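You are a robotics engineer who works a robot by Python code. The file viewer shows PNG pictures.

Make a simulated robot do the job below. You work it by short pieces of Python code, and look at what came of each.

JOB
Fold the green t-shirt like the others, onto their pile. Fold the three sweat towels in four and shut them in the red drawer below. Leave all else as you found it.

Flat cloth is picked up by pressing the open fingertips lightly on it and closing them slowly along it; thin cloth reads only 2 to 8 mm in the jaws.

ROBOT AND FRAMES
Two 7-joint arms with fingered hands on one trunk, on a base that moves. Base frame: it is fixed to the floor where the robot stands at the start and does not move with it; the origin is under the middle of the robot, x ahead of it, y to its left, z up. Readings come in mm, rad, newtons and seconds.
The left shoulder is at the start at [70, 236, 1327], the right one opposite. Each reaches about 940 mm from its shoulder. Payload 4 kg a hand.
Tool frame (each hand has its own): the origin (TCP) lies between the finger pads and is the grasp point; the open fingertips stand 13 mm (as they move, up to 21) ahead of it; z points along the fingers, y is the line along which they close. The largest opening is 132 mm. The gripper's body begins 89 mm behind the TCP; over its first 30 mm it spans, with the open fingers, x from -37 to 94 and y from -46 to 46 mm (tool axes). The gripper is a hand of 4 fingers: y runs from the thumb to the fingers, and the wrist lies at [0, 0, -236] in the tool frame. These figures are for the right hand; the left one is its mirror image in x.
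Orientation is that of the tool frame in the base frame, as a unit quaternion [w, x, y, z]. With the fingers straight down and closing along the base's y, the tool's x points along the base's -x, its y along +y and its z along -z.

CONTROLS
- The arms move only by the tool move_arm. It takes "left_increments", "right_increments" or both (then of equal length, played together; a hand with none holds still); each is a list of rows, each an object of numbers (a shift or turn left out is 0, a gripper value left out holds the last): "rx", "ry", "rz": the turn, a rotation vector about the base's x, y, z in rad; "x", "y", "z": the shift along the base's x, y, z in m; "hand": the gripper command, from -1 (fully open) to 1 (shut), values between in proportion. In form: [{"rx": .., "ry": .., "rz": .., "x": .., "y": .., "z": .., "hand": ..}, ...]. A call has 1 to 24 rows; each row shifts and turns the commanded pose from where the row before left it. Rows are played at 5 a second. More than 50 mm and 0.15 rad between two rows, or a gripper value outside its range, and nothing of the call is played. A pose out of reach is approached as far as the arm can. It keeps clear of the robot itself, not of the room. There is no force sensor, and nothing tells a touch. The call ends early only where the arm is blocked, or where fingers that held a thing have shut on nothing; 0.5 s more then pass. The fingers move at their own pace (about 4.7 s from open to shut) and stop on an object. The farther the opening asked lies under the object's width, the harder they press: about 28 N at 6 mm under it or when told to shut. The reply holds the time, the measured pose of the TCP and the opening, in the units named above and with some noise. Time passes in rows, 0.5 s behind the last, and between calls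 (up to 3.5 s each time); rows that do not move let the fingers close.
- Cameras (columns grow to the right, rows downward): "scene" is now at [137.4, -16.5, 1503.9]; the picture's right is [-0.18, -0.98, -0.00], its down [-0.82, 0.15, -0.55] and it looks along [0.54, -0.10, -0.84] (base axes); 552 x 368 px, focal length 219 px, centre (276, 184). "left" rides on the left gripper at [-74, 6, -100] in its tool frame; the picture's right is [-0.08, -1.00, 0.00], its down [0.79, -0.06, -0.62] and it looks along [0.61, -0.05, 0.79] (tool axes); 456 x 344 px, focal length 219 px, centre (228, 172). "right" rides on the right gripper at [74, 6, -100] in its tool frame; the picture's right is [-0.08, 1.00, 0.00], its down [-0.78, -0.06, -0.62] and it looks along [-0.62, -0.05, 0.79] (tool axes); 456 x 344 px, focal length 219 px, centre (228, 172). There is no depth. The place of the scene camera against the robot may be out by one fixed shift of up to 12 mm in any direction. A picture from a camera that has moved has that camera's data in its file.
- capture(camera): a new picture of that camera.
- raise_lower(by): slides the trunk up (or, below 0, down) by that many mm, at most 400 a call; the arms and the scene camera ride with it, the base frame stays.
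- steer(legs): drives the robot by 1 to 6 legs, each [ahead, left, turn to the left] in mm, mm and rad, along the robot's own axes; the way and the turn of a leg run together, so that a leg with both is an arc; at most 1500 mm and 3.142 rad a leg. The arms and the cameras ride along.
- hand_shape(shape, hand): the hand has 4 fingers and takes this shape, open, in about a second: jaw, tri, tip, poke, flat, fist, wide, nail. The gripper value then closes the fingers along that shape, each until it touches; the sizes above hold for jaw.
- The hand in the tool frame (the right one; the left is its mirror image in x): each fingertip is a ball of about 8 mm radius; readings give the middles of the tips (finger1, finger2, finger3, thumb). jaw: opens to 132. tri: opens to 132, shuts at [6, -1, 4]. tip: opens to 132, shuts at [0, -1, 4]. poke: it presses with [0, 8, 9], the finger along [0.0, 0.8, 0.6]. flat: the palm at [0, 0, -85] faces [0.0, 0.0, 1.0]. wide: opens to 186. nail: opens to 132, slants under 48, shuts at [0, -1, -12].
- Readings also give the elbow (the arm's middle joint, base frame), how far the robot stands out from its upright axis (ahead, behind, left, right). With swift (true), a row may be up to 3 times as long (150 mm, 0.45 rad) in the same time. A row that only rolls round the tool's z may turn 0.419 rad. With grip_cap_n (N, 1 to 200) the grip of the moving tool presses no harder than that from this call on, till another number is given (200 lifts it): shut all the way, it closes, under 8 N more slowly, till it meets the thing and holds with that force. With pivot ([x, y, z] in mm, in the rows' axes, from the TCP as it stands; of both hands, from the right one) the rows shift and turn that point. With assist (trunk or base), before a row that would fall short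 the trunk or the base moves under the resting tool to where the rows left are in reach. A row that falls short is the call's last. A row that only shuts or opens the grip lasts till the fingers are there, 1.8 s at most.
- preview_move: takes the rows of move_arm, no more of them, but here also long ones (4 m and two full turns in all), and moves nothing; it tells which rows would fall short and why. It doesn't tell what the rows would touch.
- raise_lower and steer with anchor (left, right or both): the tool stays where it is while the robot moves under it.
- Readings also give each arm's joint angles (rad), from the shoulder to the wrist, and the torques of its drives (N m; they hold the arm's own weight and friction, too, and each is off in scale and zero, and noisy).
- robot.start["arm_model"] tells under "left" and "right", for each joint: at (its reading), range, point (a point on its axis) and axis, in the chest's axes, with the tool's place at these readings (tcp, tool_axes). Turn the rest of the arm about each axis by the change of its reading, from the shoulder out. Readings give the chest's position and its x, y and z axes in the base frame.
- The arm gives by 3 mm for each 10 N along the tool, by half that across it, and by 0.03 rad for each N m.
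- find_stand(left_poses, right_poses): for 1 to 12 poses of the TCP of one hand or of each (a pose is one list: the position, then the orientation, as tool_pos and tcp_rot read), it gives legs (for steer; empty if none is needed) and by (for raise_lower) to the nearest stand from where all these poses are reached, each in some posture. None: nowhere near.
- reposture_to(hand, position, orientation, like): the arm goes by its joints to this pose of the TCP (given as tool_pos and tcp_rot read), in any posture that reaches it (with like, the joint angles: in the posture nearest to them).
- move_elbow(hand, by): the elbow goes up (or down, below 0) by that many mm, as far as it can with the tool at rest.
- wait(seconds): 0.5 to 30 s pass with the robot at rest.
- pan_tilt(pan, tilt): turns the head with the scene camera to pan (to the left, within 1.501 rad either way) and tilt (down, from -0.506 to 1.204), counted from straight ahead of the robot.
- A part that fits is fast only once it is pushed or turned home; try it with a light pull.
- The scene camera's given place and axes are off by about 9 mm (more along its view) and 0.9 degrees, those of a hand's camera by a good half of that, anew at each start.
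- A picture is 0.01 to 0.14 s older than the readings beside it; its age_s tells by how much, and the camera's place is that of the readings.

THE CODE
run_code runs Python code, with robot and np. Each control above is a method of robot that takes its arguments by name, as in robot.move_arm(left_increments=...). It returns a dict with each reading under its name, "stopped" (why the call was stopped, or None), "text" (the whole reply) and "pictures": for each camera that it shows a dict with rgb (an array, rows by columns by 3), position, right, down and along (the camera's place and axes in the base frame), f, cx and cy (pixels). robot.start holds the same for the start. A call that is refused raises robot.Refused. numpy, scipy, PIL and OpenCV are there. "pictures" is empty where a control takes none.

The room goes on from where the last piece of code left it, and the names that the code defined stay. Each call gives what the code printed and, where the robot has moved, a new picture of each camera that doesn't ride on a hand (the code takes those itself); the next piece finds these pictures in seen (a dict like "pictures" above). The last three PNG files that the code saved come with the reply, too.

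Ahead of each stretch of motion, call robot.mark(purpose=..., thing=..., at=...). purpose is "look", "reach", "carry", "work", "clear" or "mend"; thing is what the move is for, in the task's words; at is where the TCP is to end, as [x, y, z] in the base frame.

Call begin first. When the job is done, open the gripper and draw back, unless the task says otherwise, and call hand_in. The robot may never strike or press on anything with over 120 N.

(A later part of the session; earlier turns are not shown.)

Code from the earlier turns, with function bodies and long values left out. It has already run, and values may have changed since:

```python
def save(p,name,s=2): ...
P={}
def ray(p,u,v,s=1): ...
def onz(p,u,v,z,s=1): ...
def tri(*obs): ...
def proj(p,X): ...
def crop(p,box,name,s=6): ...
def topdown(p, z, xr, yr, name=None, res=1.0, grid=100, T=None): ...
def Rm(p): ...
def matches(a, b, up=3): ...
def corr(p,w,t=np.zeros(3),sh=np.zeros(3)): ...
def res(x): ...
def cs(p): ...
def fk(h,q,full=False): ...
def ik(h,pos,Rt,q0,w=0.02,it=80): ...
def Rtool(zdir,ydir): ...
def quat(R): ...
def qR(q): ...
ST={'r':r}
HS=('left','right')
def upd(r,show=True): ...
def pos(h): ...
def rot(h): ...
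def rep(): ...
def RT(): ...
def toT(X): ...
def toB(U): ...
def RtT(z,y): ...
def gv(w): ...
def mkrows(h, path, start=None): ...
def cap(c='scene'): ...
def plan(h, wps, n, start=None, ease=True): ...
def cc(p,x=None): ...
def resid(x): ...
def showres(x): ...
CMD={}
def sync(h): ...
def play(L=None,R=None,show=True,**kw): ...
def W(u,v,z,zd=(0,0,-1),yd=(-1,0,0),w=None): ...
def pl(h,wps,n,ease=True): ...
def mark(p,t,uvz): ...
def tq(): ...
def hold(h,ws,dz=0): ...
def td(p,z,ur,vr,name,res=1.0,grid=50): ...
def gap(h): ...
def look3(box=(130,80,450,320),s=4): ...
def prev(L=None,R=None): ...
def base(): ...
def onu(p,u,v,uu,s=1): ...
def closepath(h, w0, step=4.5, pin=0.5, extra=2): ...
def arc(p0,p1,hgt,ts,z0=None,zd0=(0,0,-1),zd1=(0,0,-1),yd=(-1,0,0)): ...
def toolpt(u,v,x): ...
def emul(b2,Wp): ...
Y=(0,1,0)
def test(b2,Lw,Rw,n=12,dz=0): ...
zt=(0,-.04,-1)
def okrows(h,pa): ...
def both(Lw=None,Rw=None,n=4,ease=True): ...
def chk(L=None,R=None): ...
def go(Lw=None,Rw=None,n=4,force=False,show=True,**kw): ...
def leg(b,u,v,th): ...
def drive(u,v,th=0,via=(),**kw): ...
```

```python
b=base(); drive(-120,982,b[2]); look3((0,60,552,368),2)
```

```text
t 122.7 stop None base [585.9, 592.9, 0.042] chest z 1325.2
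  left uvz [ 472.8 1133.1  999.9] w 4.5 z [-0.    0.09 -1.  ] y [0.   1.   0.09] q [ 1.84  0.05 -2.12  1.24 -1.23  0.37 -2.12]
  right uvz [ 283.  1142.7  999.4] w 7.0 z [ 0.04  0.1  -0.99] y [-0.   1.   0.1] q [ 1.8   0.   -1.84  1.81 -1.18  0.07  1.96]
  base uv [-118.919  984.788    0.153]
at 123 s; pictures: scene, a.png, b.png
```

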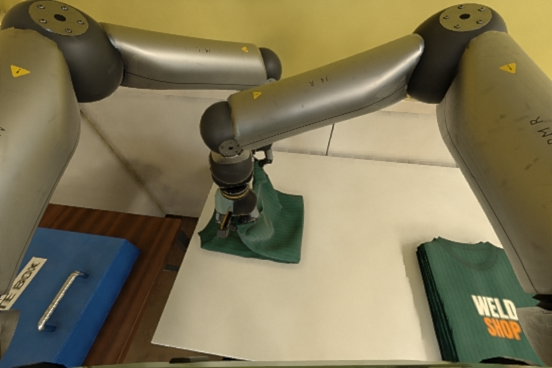

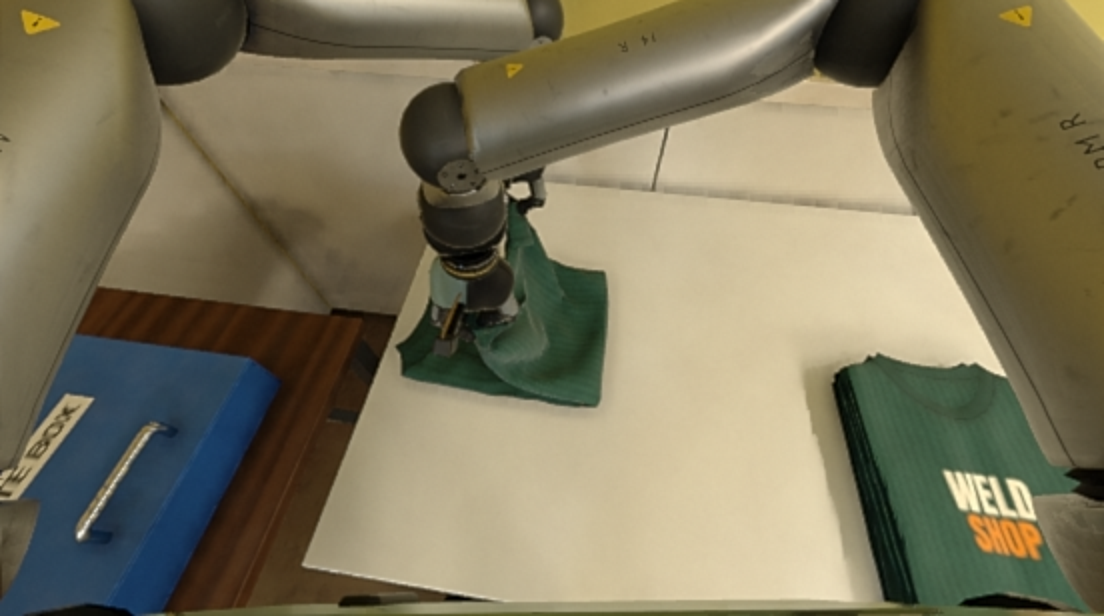

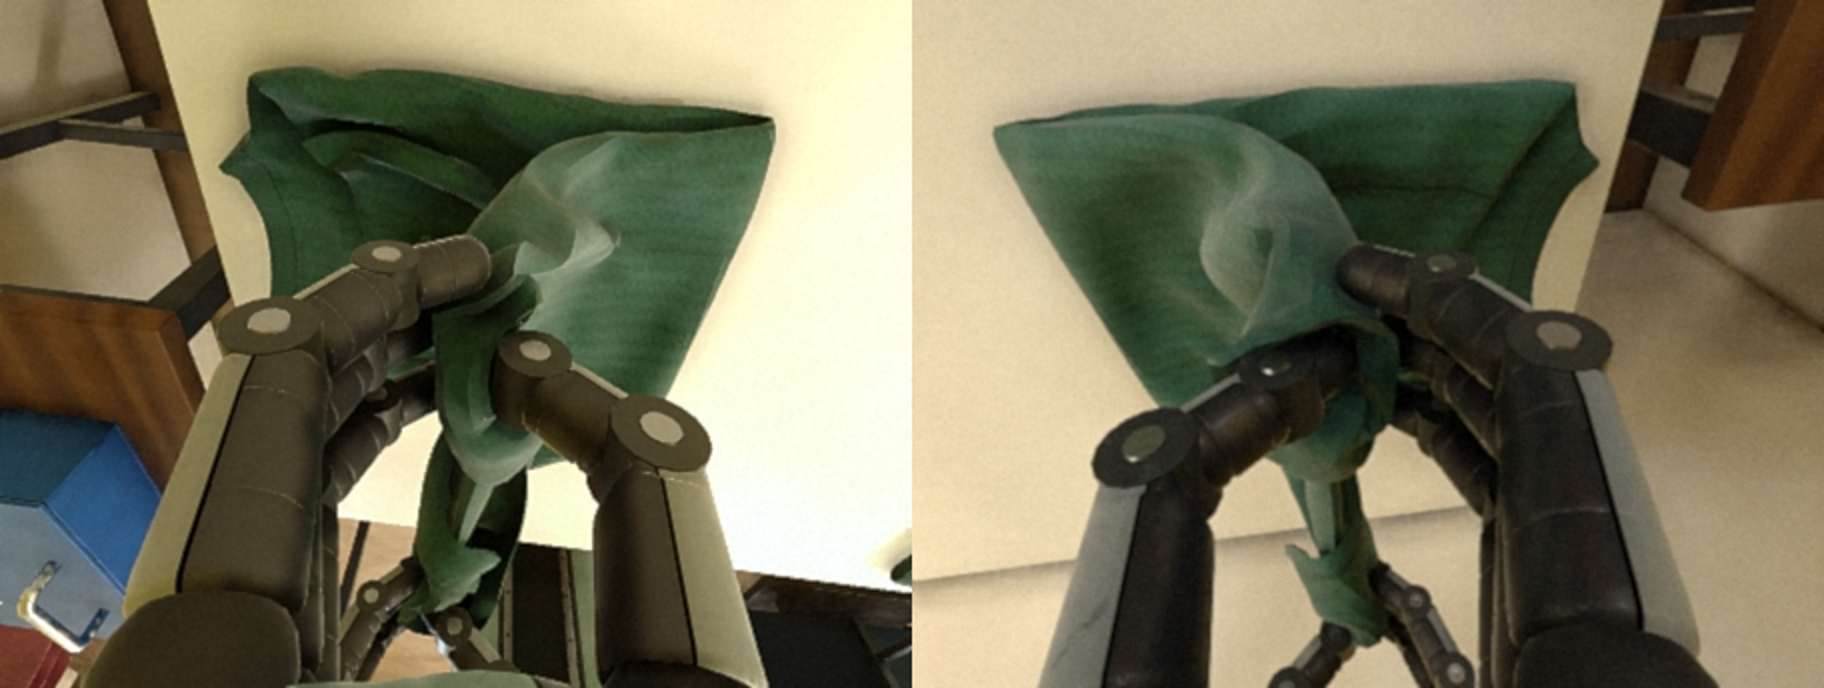

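```python
def lp(u,v,z=812): return toT(onz(cc(P['l']),u,v,z,2)).round(0)
def rp(u,v,z=812): return toT(onz(cc(P['r']),u-912,v,z,2)).round(0)
print('fold far',lp(775,122),'fold near',rp(995,130),'shoulders',lp(250,78),rp(1574,84),'neck',lp(220,165,807),rp(1598,163,807))
zl=(0,.08,-1); zr=(.1,.12,-1)
go([W(482,1190,915,zl,Y),W(486,1215,845,zl,Y)],[W(291,1200,915,zr,Y),W(295,1226,845,zr,Y)],10)
look3((100,120,380,330),4); td(P['s'],815,(150,600),(900,1400),'c.png',res=.5)
```

```text
fold far [509. 975. 812.] fold near [252. 962. 812.] shoulders [ 502. 1281.  812.] [ 258. 1290.  812.] neck [ 447. 1316.  807.] [ 308. 1321.  807.]
t 125.2 stop None base [585.9, 592.8, 0.042] chest z 1325.3
  left uvz [ 485.5 1214.9  845.3] w 4.8 z [ 0.    0.08 -1.  ] y [0.   1.   0.08] q [ 1.55  0.12 -2.22  1.02 -1.04  0.24 -2.31]
  right uvz [ 294.6 1226.5  844.8] w 7.0 z [ 0.1   0.12 -0.99] y [-0.01  0.99  0.12] q [ 1.45 -0.28 -2.01  1.31 -1.05 -0.13  1.75]
  err {'left': [-0.5, -0.1, 0.3], 'right': [-0.4, 0.5, -0.2]}
at 125 s; pictures: scene, a.png, b.png, c.png
```

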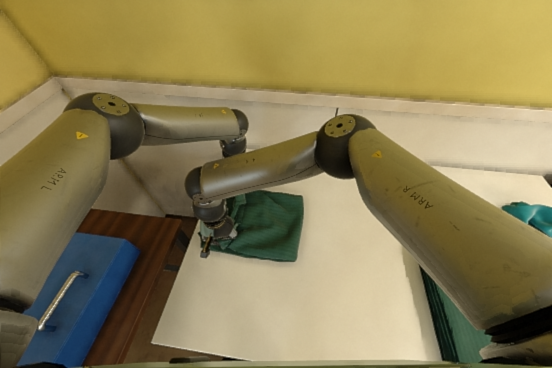

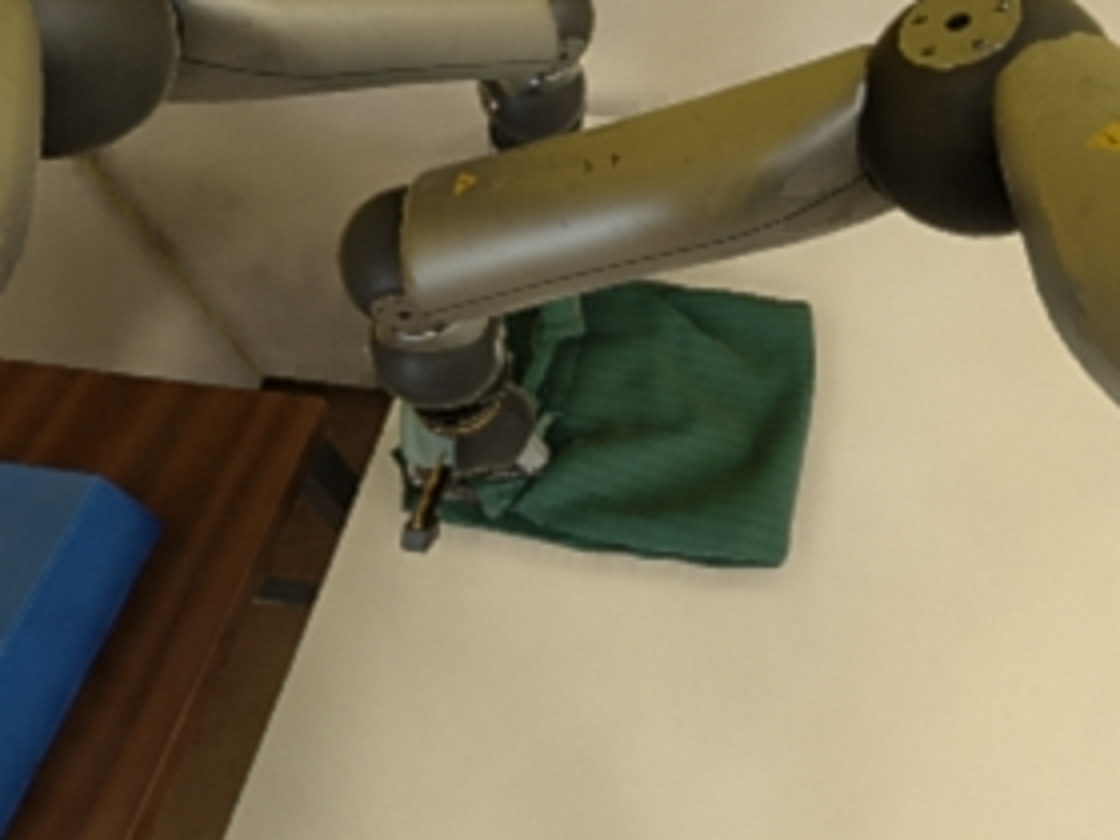

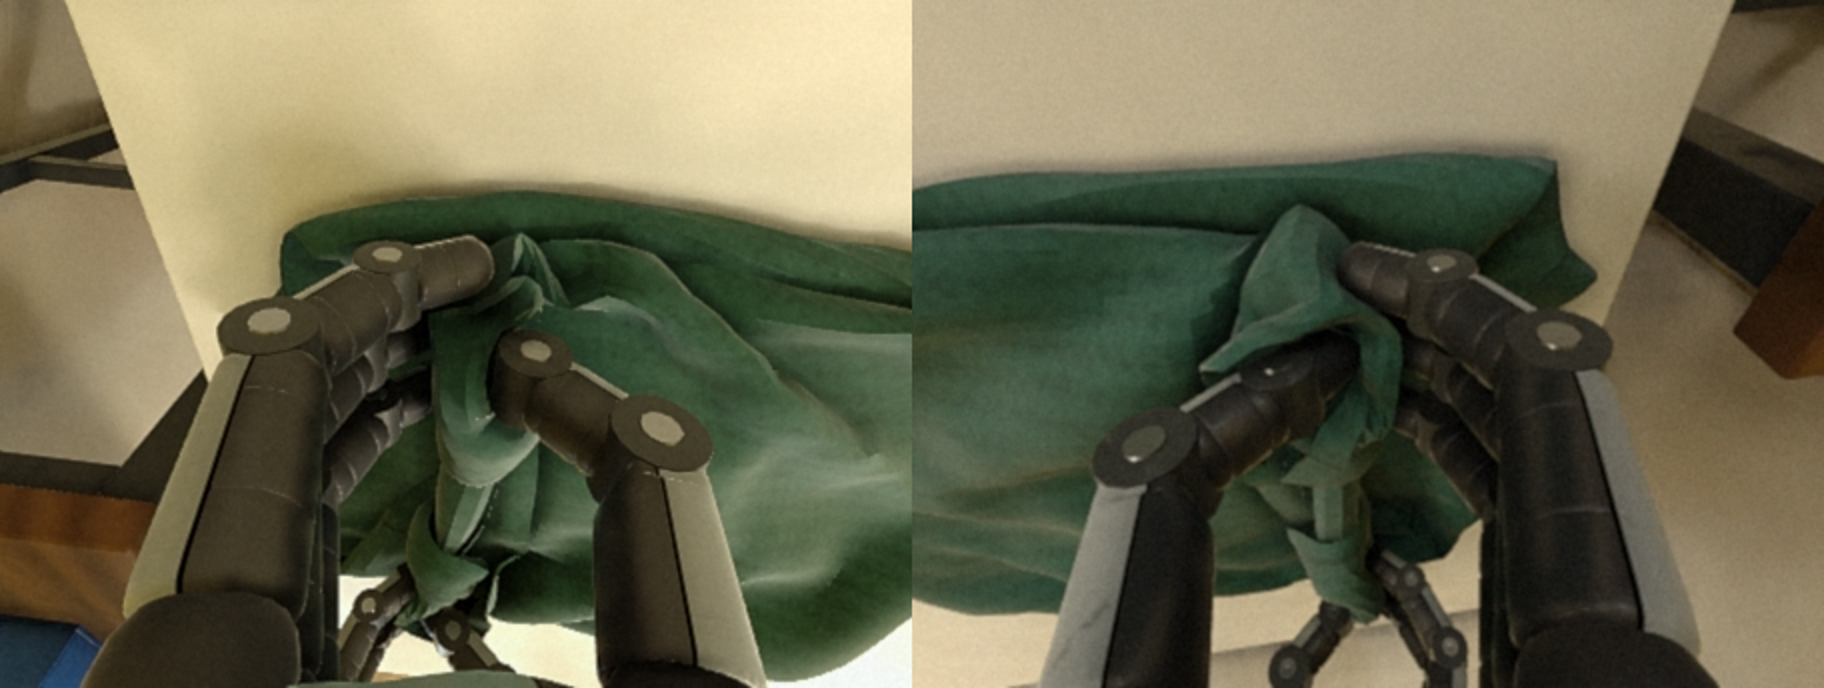

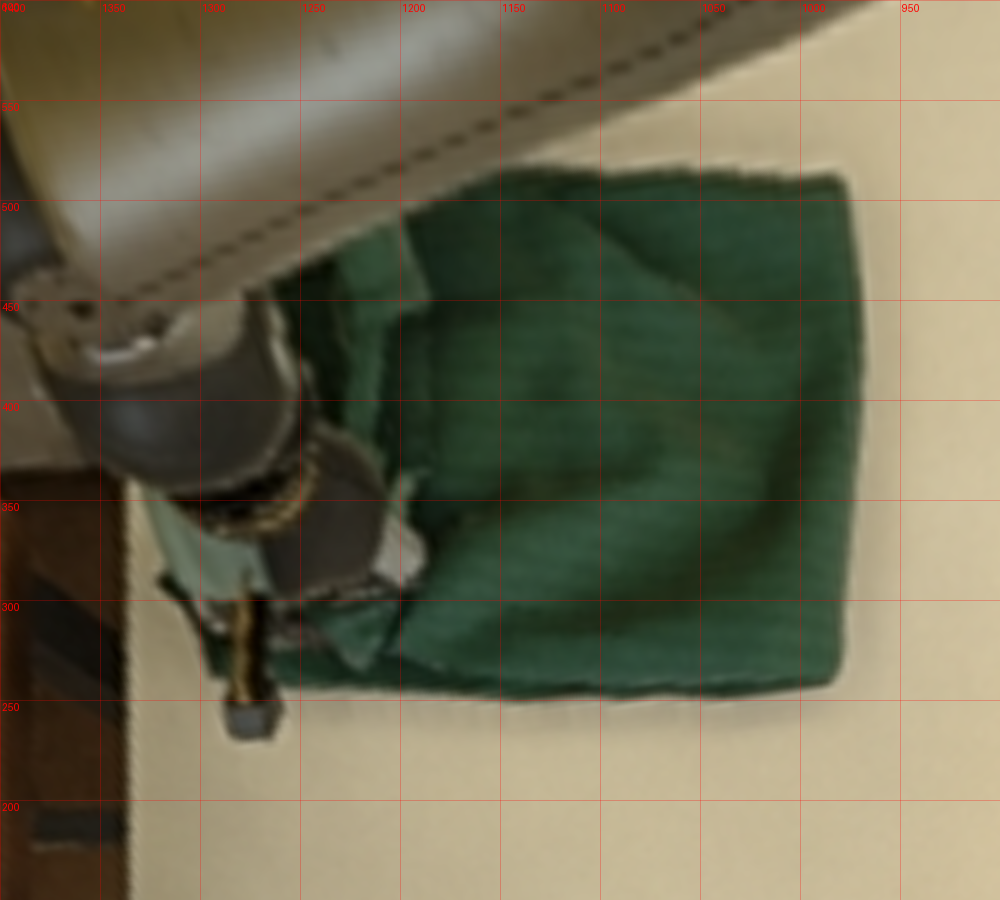

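```python
mark('reach','folded green t-shirt',[488,1266,825])
zl=(0,.13,-1); zr=(.06,.14,-1)
L,R=both([W(488,1266,845,zl,Y,62)],[W(291,1270,843,zr,Y,62)],12,ease=False)
L=[(p,R_,w) for (p,R_,_),w in zip(L,np.linspace(18,62,12))]; R=[(p,R_,w) for (p,R_,_),w in zip(R,np.linspace(18,62,12))]
if chk(L+[W(488,1266,820,zl,Y)],R+[W(291,1270,820,zr,Y)]):
    play(L,R); look3((100,120,380,330),3)
```

```text
t 128.1 stop None base [585.9, 592.8, 0.042] chest z 1325.6
  left uvz [ 487.5 1265.7  844.6] w 53.2 z [ 0.    0.13 -0.99] y [0.   0.99 0.13] q [ 1.54  0.18 -2.23  1.01 -1.06  0.21 -2.39]
  right uvz [ 291.4 1270.6  842.3] w 56.0 z [ 0.07  0.14 -0.99] y [-0.01  0.99  0.14] q [ 1.38 -0.38 -1.96  1.09 -1.08 -0.09  1.63]
  err {'left': [-0.5, -0.3, -0.4], 'right': [0.4, 0.6, -0.7]}
at 128 s; pictures: scene, a.png, b.png
```

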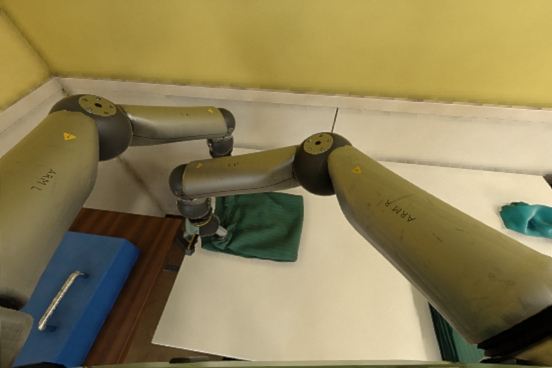

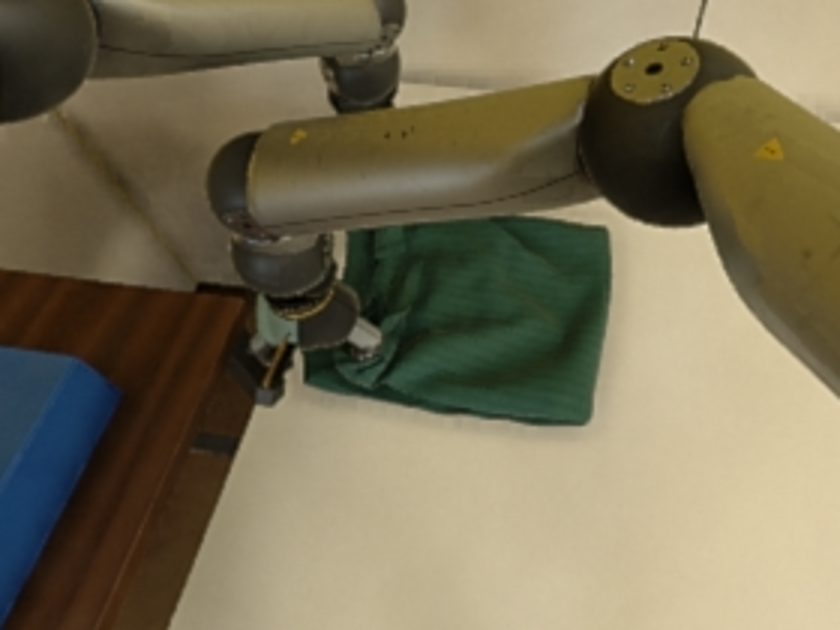

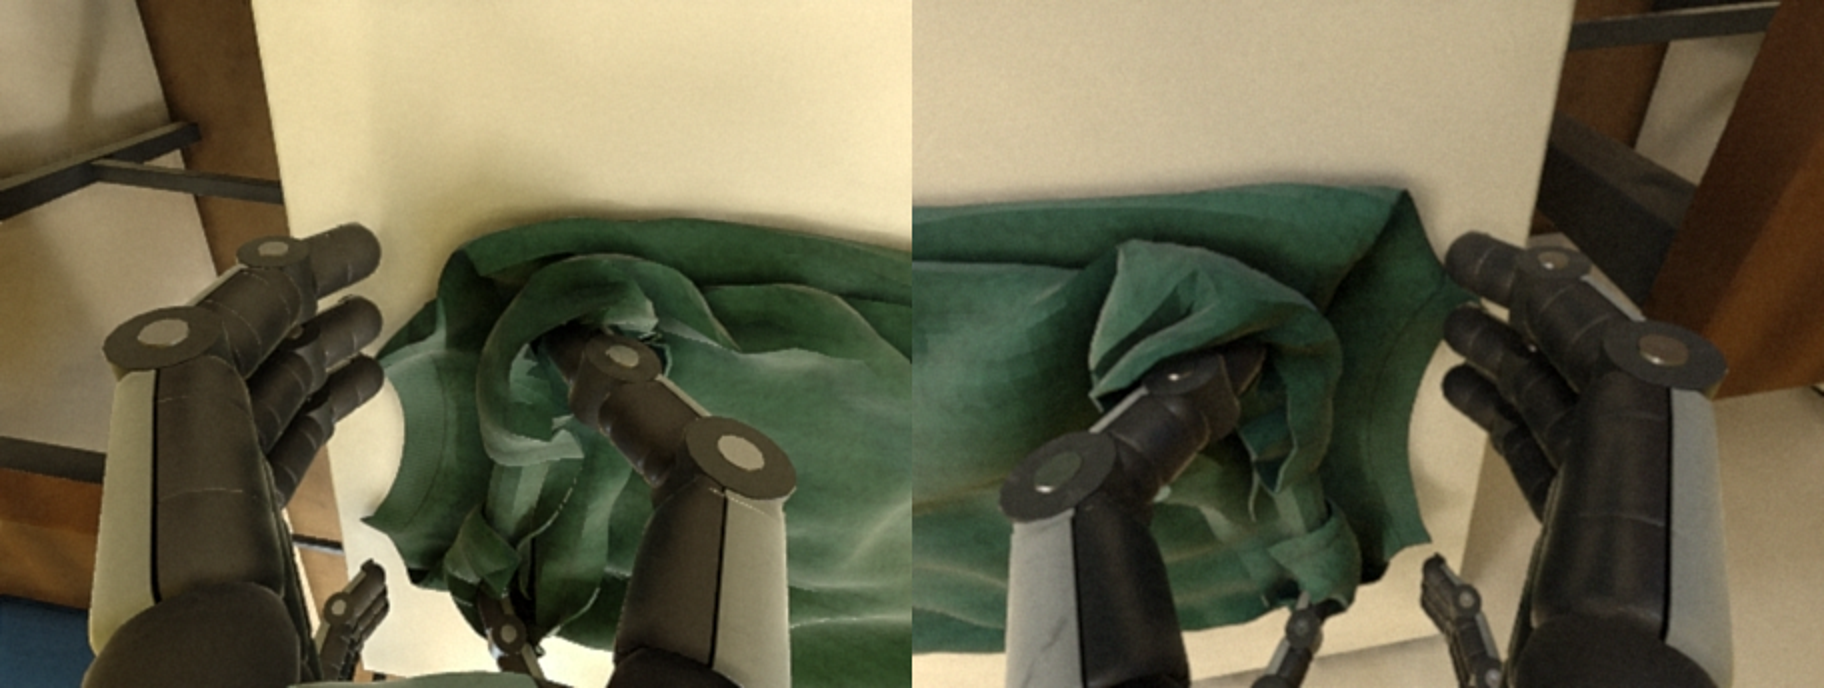

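```python
P['l']=cap('left');P['r']=cap('right')
crop(P['l'],(150,90,400,344),'a.png',4); crop(P['r'],(50,70,300,324),'b.png',4)
print(ST['r']['left_gripper_width'],ST['r']['right_gripper_width'])
```

```text
53.2 56.0
at 129 s; pictures: a.png, b.png
```

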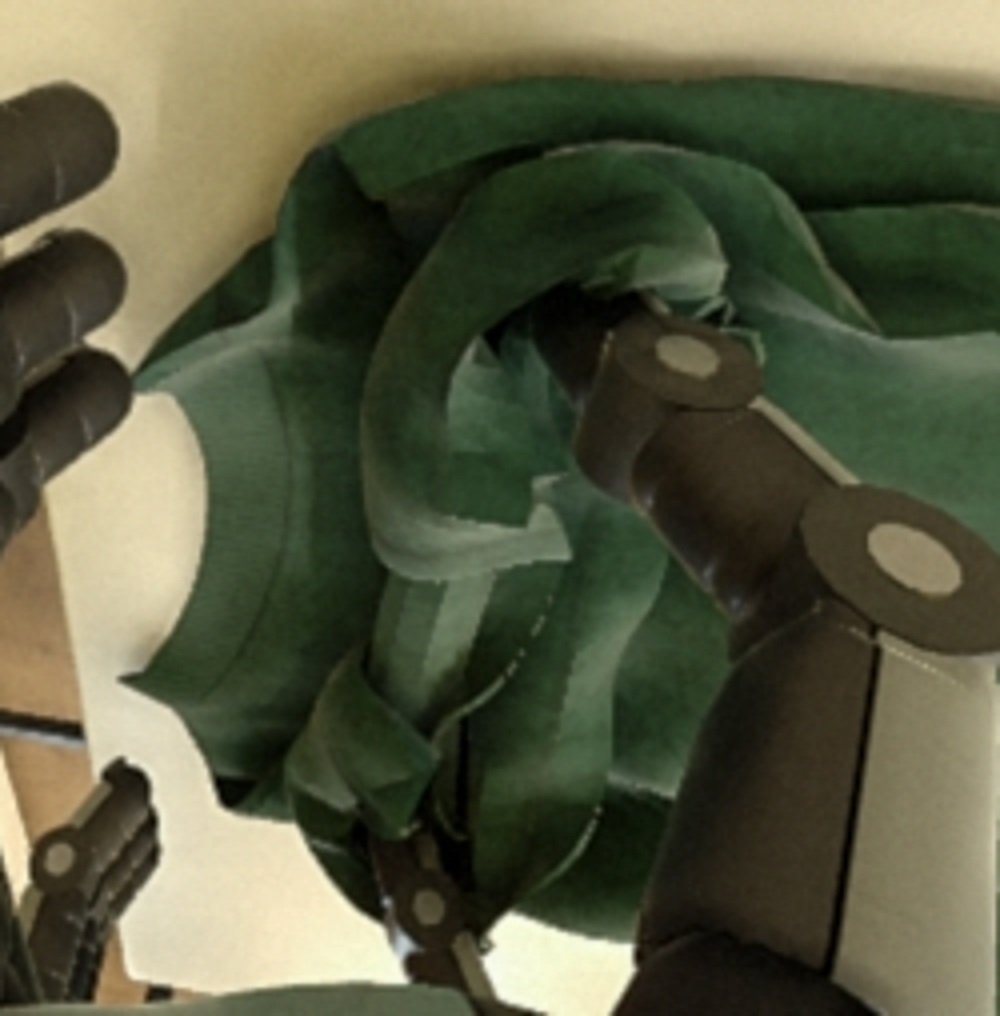

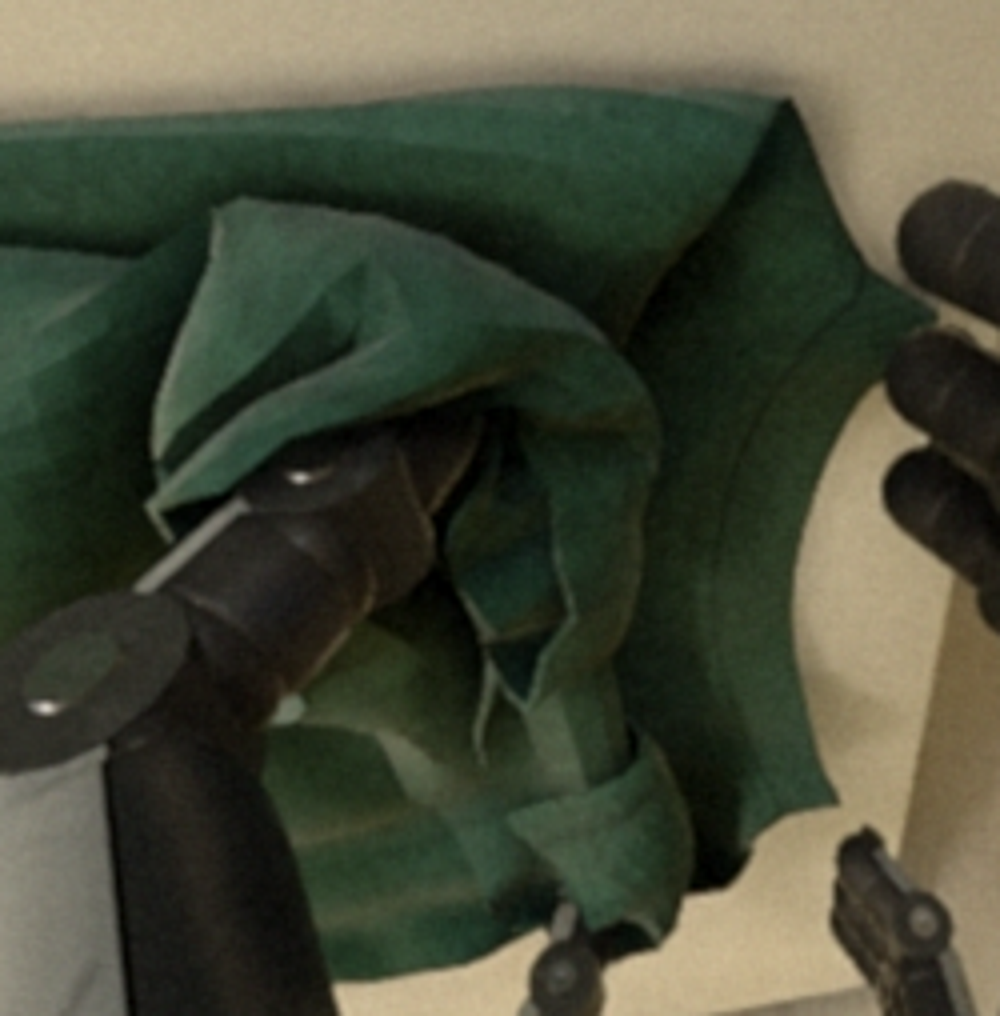

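```python
mark('work','hem of the green t-shirt',[488,1312,838])
go([W(490,1290,836,(0,.16,-1),Y,62),W(492,1312,836,(0,.2,-1),Y,62)],[W(289,1295,834,(.07,.23,-1),Y,62),W(287,1320,834,(.08,.32,-1),Y,62)],8)
look3((100,120,380,330),3)
```

```text
t 130.7 stop None base [585.9, 592.8, 0.042] chest z 1325.1
  left uvz [ 491.4 1311.4  835.3] w 62.2 z [ 0.    0.19 -0.98] y [-0.    0.98  0.19] q [ 1.5   0.2  -2.22  0.92 -1.09  0.17 -2.48]
  right uvz [ 287.5 1319.9  835.7] w 61.6 z [ 0.08  0.3  -0.95] y [-0.03  0.95  0.3 ] q [ 1.3  -0.36 -1.9   1.05 -0.94 -0.2   1.53]
  err {'left': [-0.6, -0.6, -0.7], 'right': [0.5, -0.1, 1.7]}
at 131 s; pictures: scene, a.png, b.png
```

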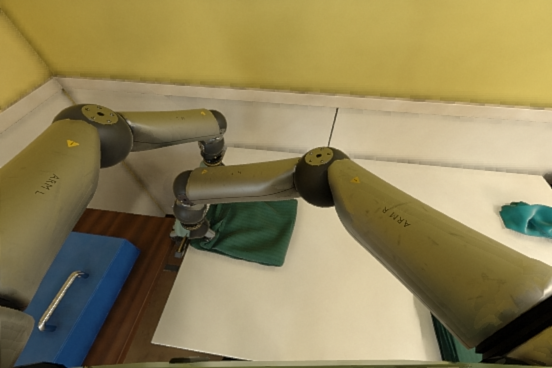

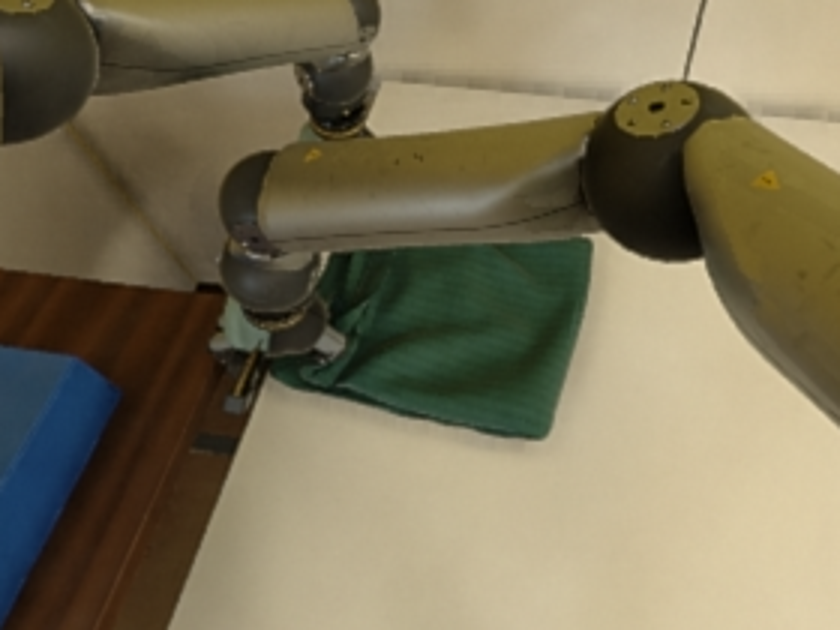

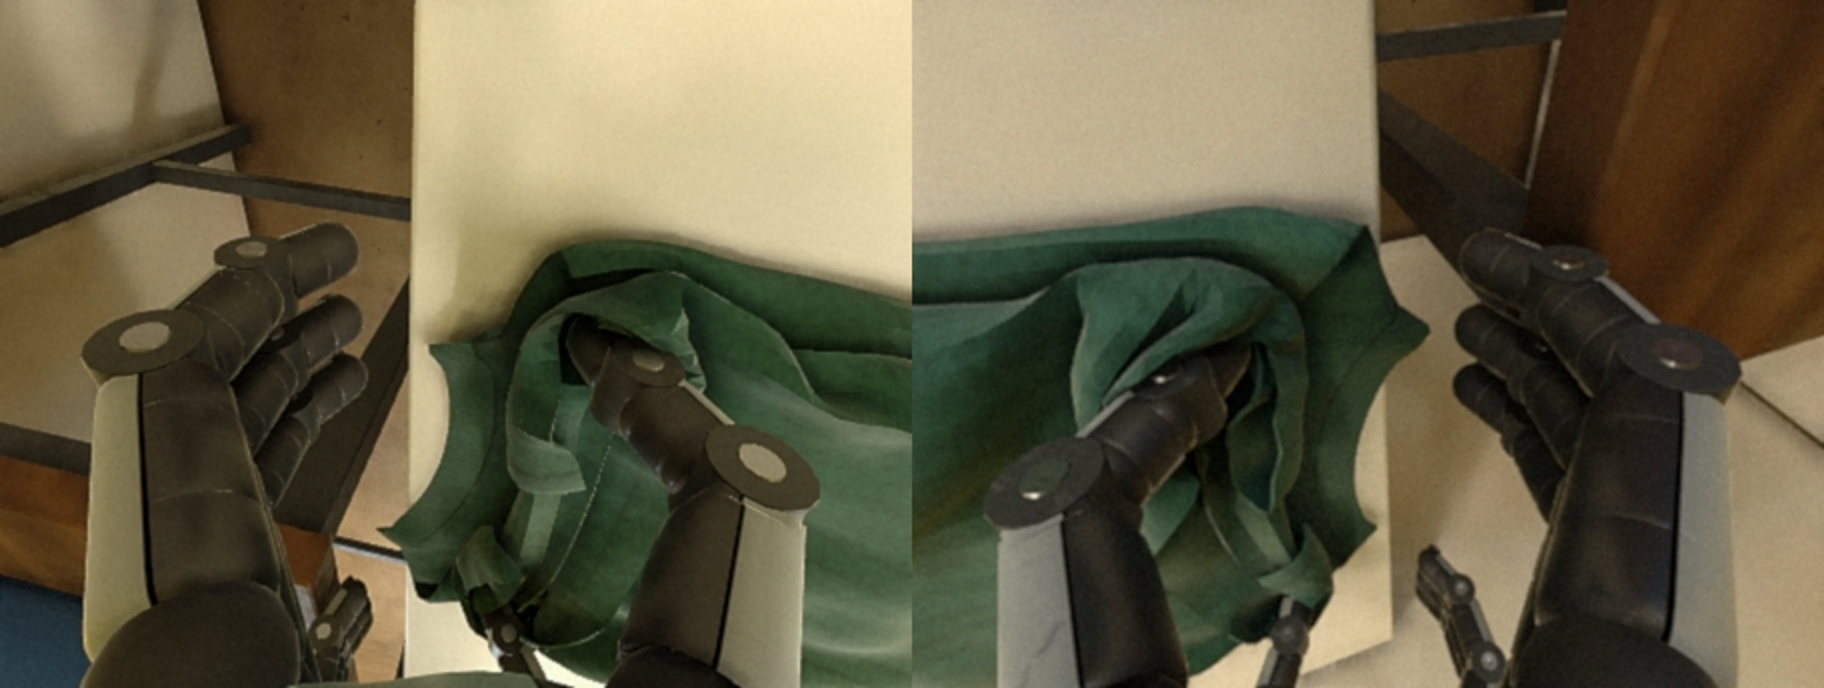

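```python
crop(P['l'],(170,100,420,344),'a.png',4); crop(P['r'],(50,90,300,334),'b.png',4)
td(P['s'],815,(150,600),(900,1400),'c.png',res=.5)
```

```text
at 131 s; pictures: a.png, b.png, c.png
```

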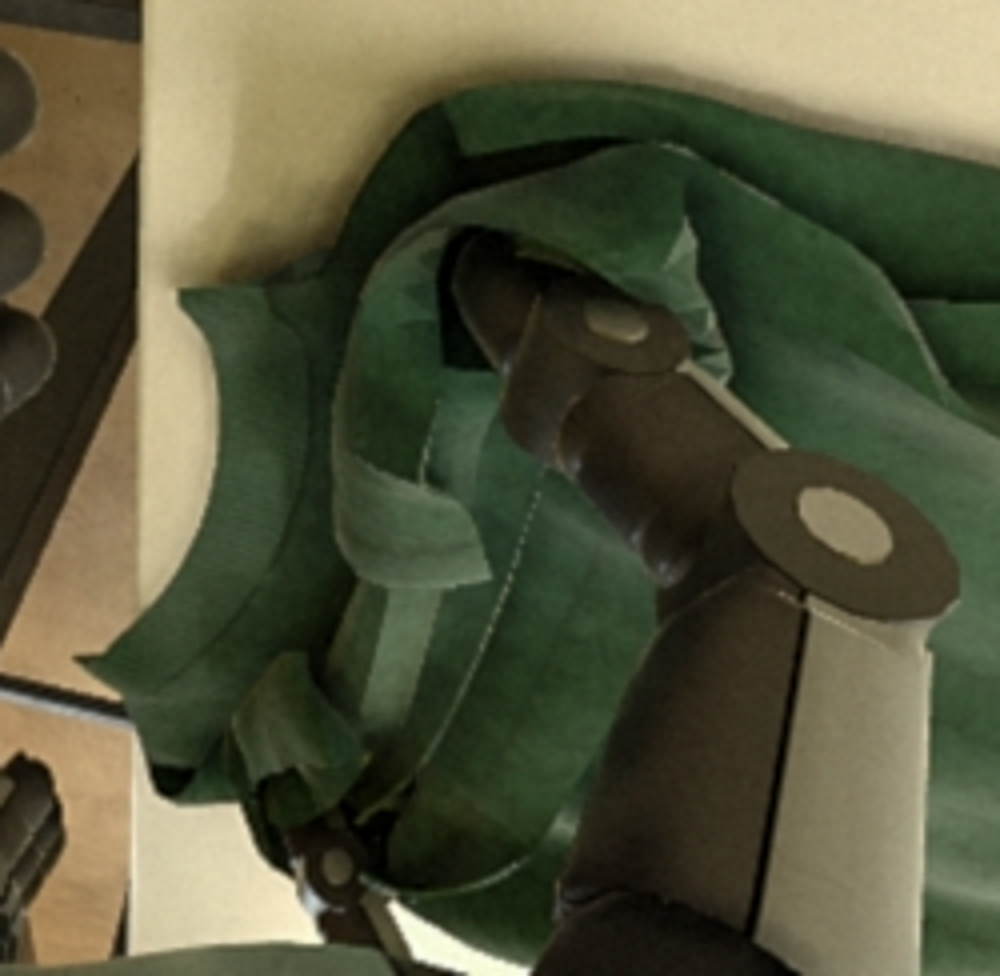

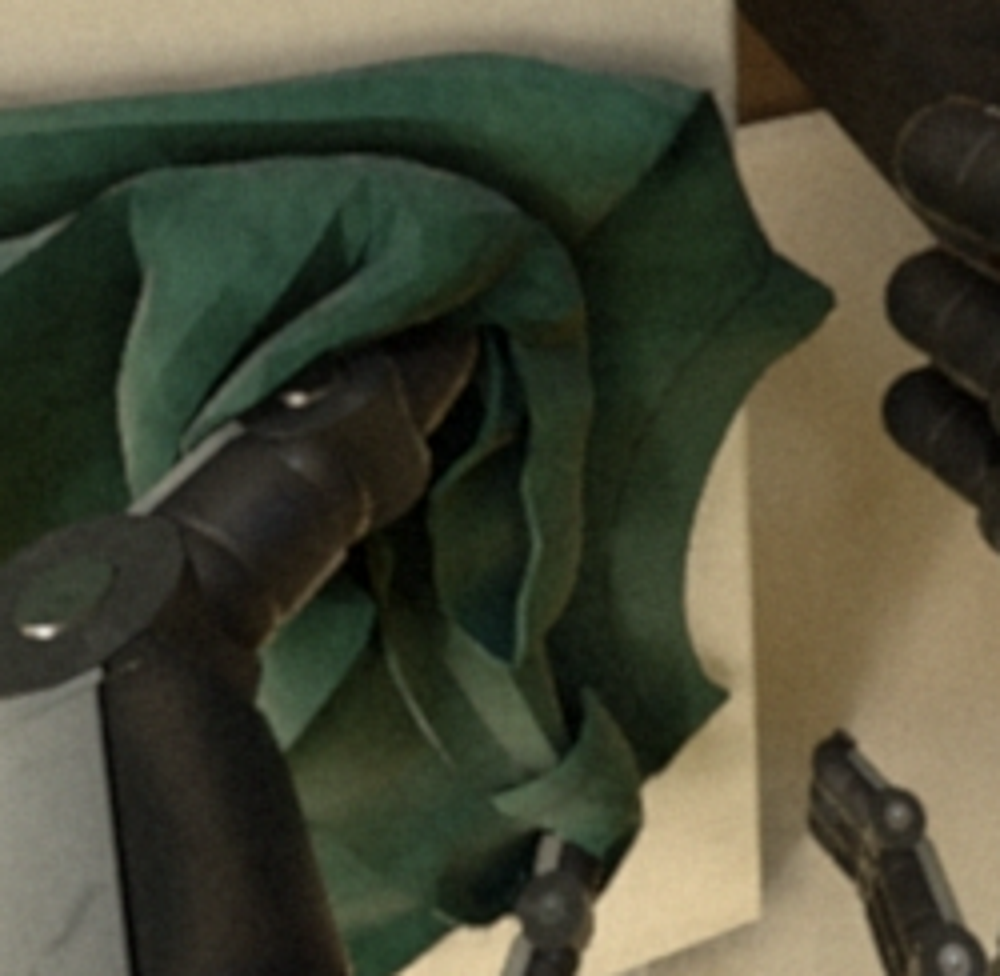

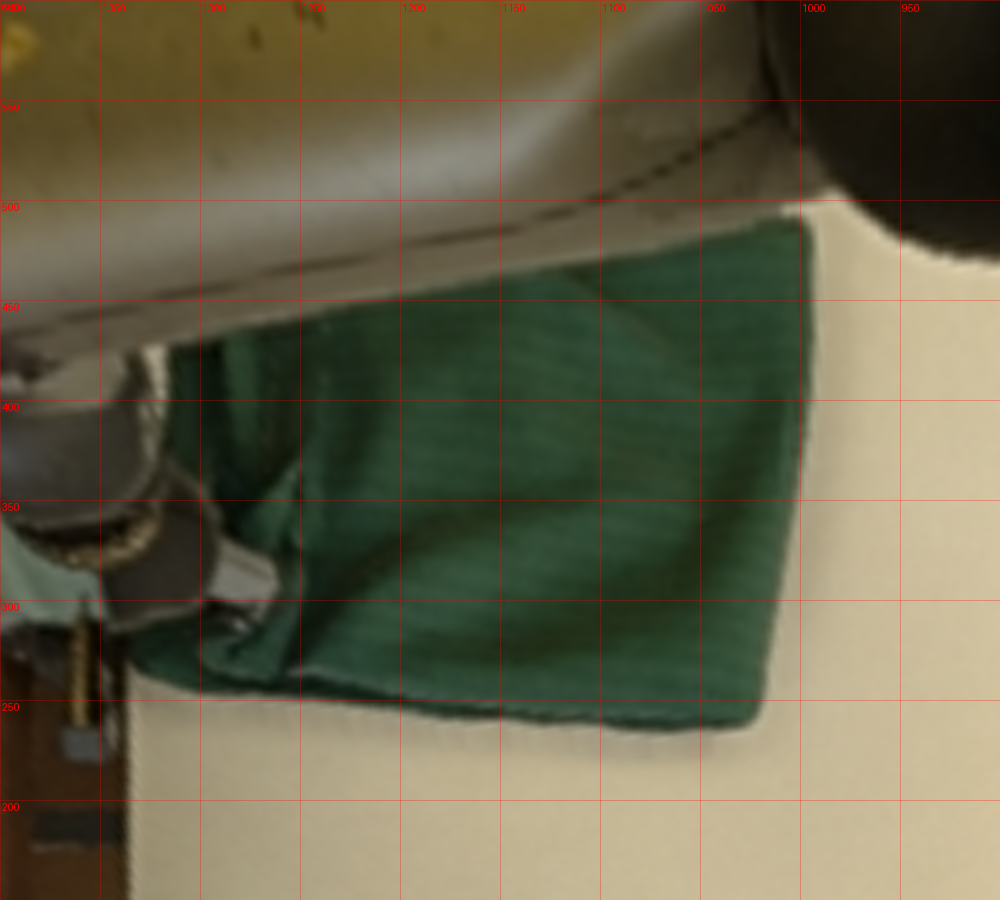

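```python
mark('mend','hem of the green t-shirt',[470,1220,880])
go([W(488,1285,850,(0,.15,-1),Y,50),W(475,1235,885,(0,0,-1),Y,40)],[W(292,1292,852,(.07,.22,-1),Y,50),W(290,1240,885,(.05,.05,-1),Y,40)],9)
look3((100,120,380,330),3)
```

```text
t 133.1 stop None base [585.9, 592.8, 0.042] chest z 1326.8
  left uvz [ 474.8 1235.   885.4] w 40.0 z [ 0.01 -0.   -1.  ] y [ 0.  1. -0.] q [ 1.59  0.3  -2.07  1.18 -1.1   0.19 -2.37]
  right uvz [ 290.1 1240.4  884.9] w 39.5 z [ 0.05  0.05 -1.  ] y [-0.01  1.    0.05] q [ 1.43 -0.33 -1.84  1.18 -1.27 -0.1   1.66]
  err {'left': [-0.2, -0.0, 0.4], 'right': [0.1, 0.4, -0.1]}
at 133 s; pictures: scene, a.png, b.png
```

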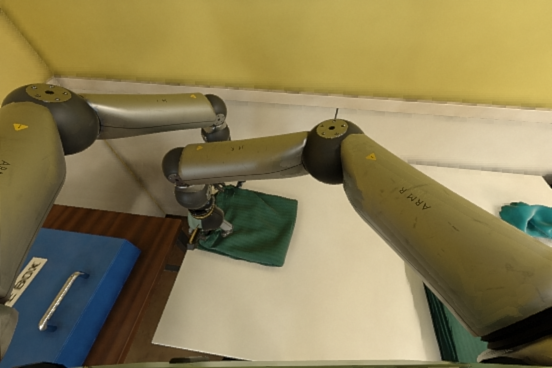

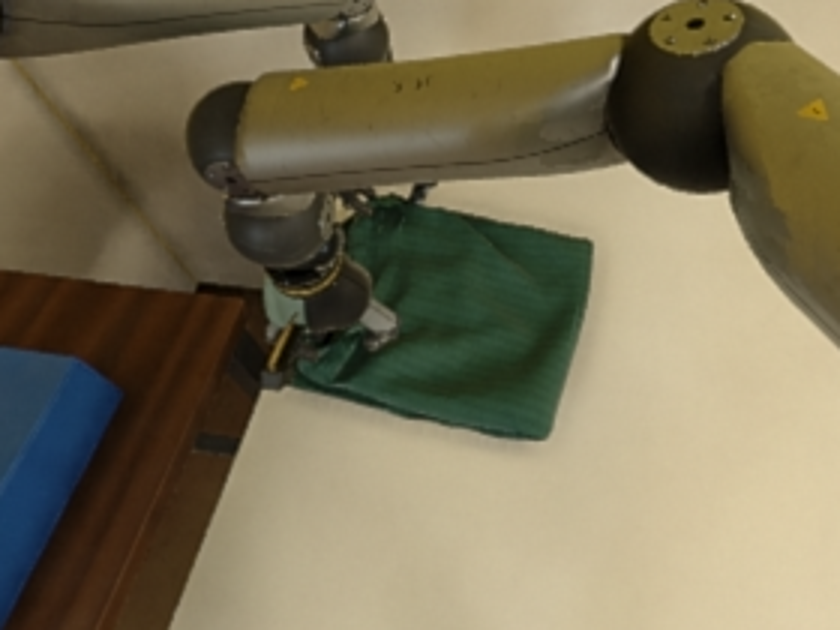

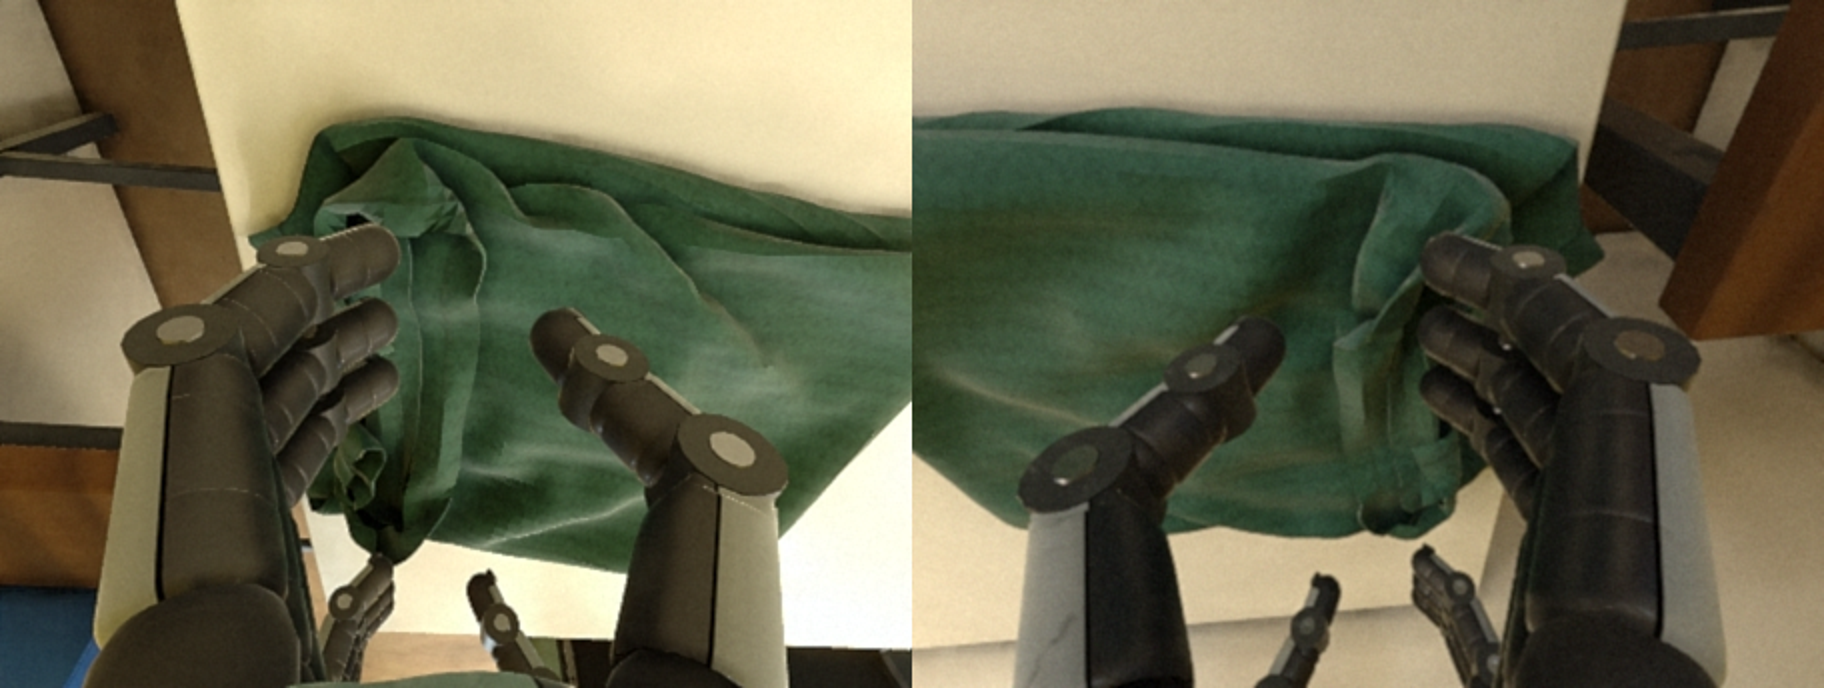

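```python
mark('mend','folded green t-shirt',[465,1180,828])
go([W(466,1185,865,(0,0,-1),Y,36),W(465,1178,829,(0,0,-1),Y,36)],[W(287,1195,865,(0,0,-1),Y,36),W(285,1190,829,(0,0,-1),Y,36)],7)
tq(); look3((100,120,380,330),3)
```

```text
t 134.9 stop None base [585.9, 592.8, 0.042] chest z 1326.9
  left uvz [ 464.2 1177.9  829.8] w 36.1 z [ 0. -0. -1.] y [ 0.  1. -0.] q [ 1.47  0.18 -2.08  1.1  -1.05  0.13 -2.31]
  right uvz [ 284.6 1190.5  829.6] w 35.6 z [ 0.  0. -1.] y [-0.  1.  0.] q [ 1.33 -0.24 -1.9   1.21 -1.24 -0.13  1.62]
  err {'left': [-0.8, -0.1, 0.8], 'right': [-0.4, 0.5, 0.6]}
  tq left [21.67, 0.81, 5.57, -1.23, -0.09, 0.03, 0.09] [[-22.8, 26.0, 5.5], [-0.7, 26.2, 6.1], [22.8, 25.4, 4.9], [0.5, -26.2, 2.8]]
  tq right [18.04, -2.6, 6.83, -0.14, -0.3, 0.21, 0.02] [[23.6, 25.7, 5.4], [0.1, 26.5, 5.0], [-23.5, 24.9, 5.3], [-0.6, -27.3, 3.9]]
at 135 s; pictures: scene, a.png, b.png
```

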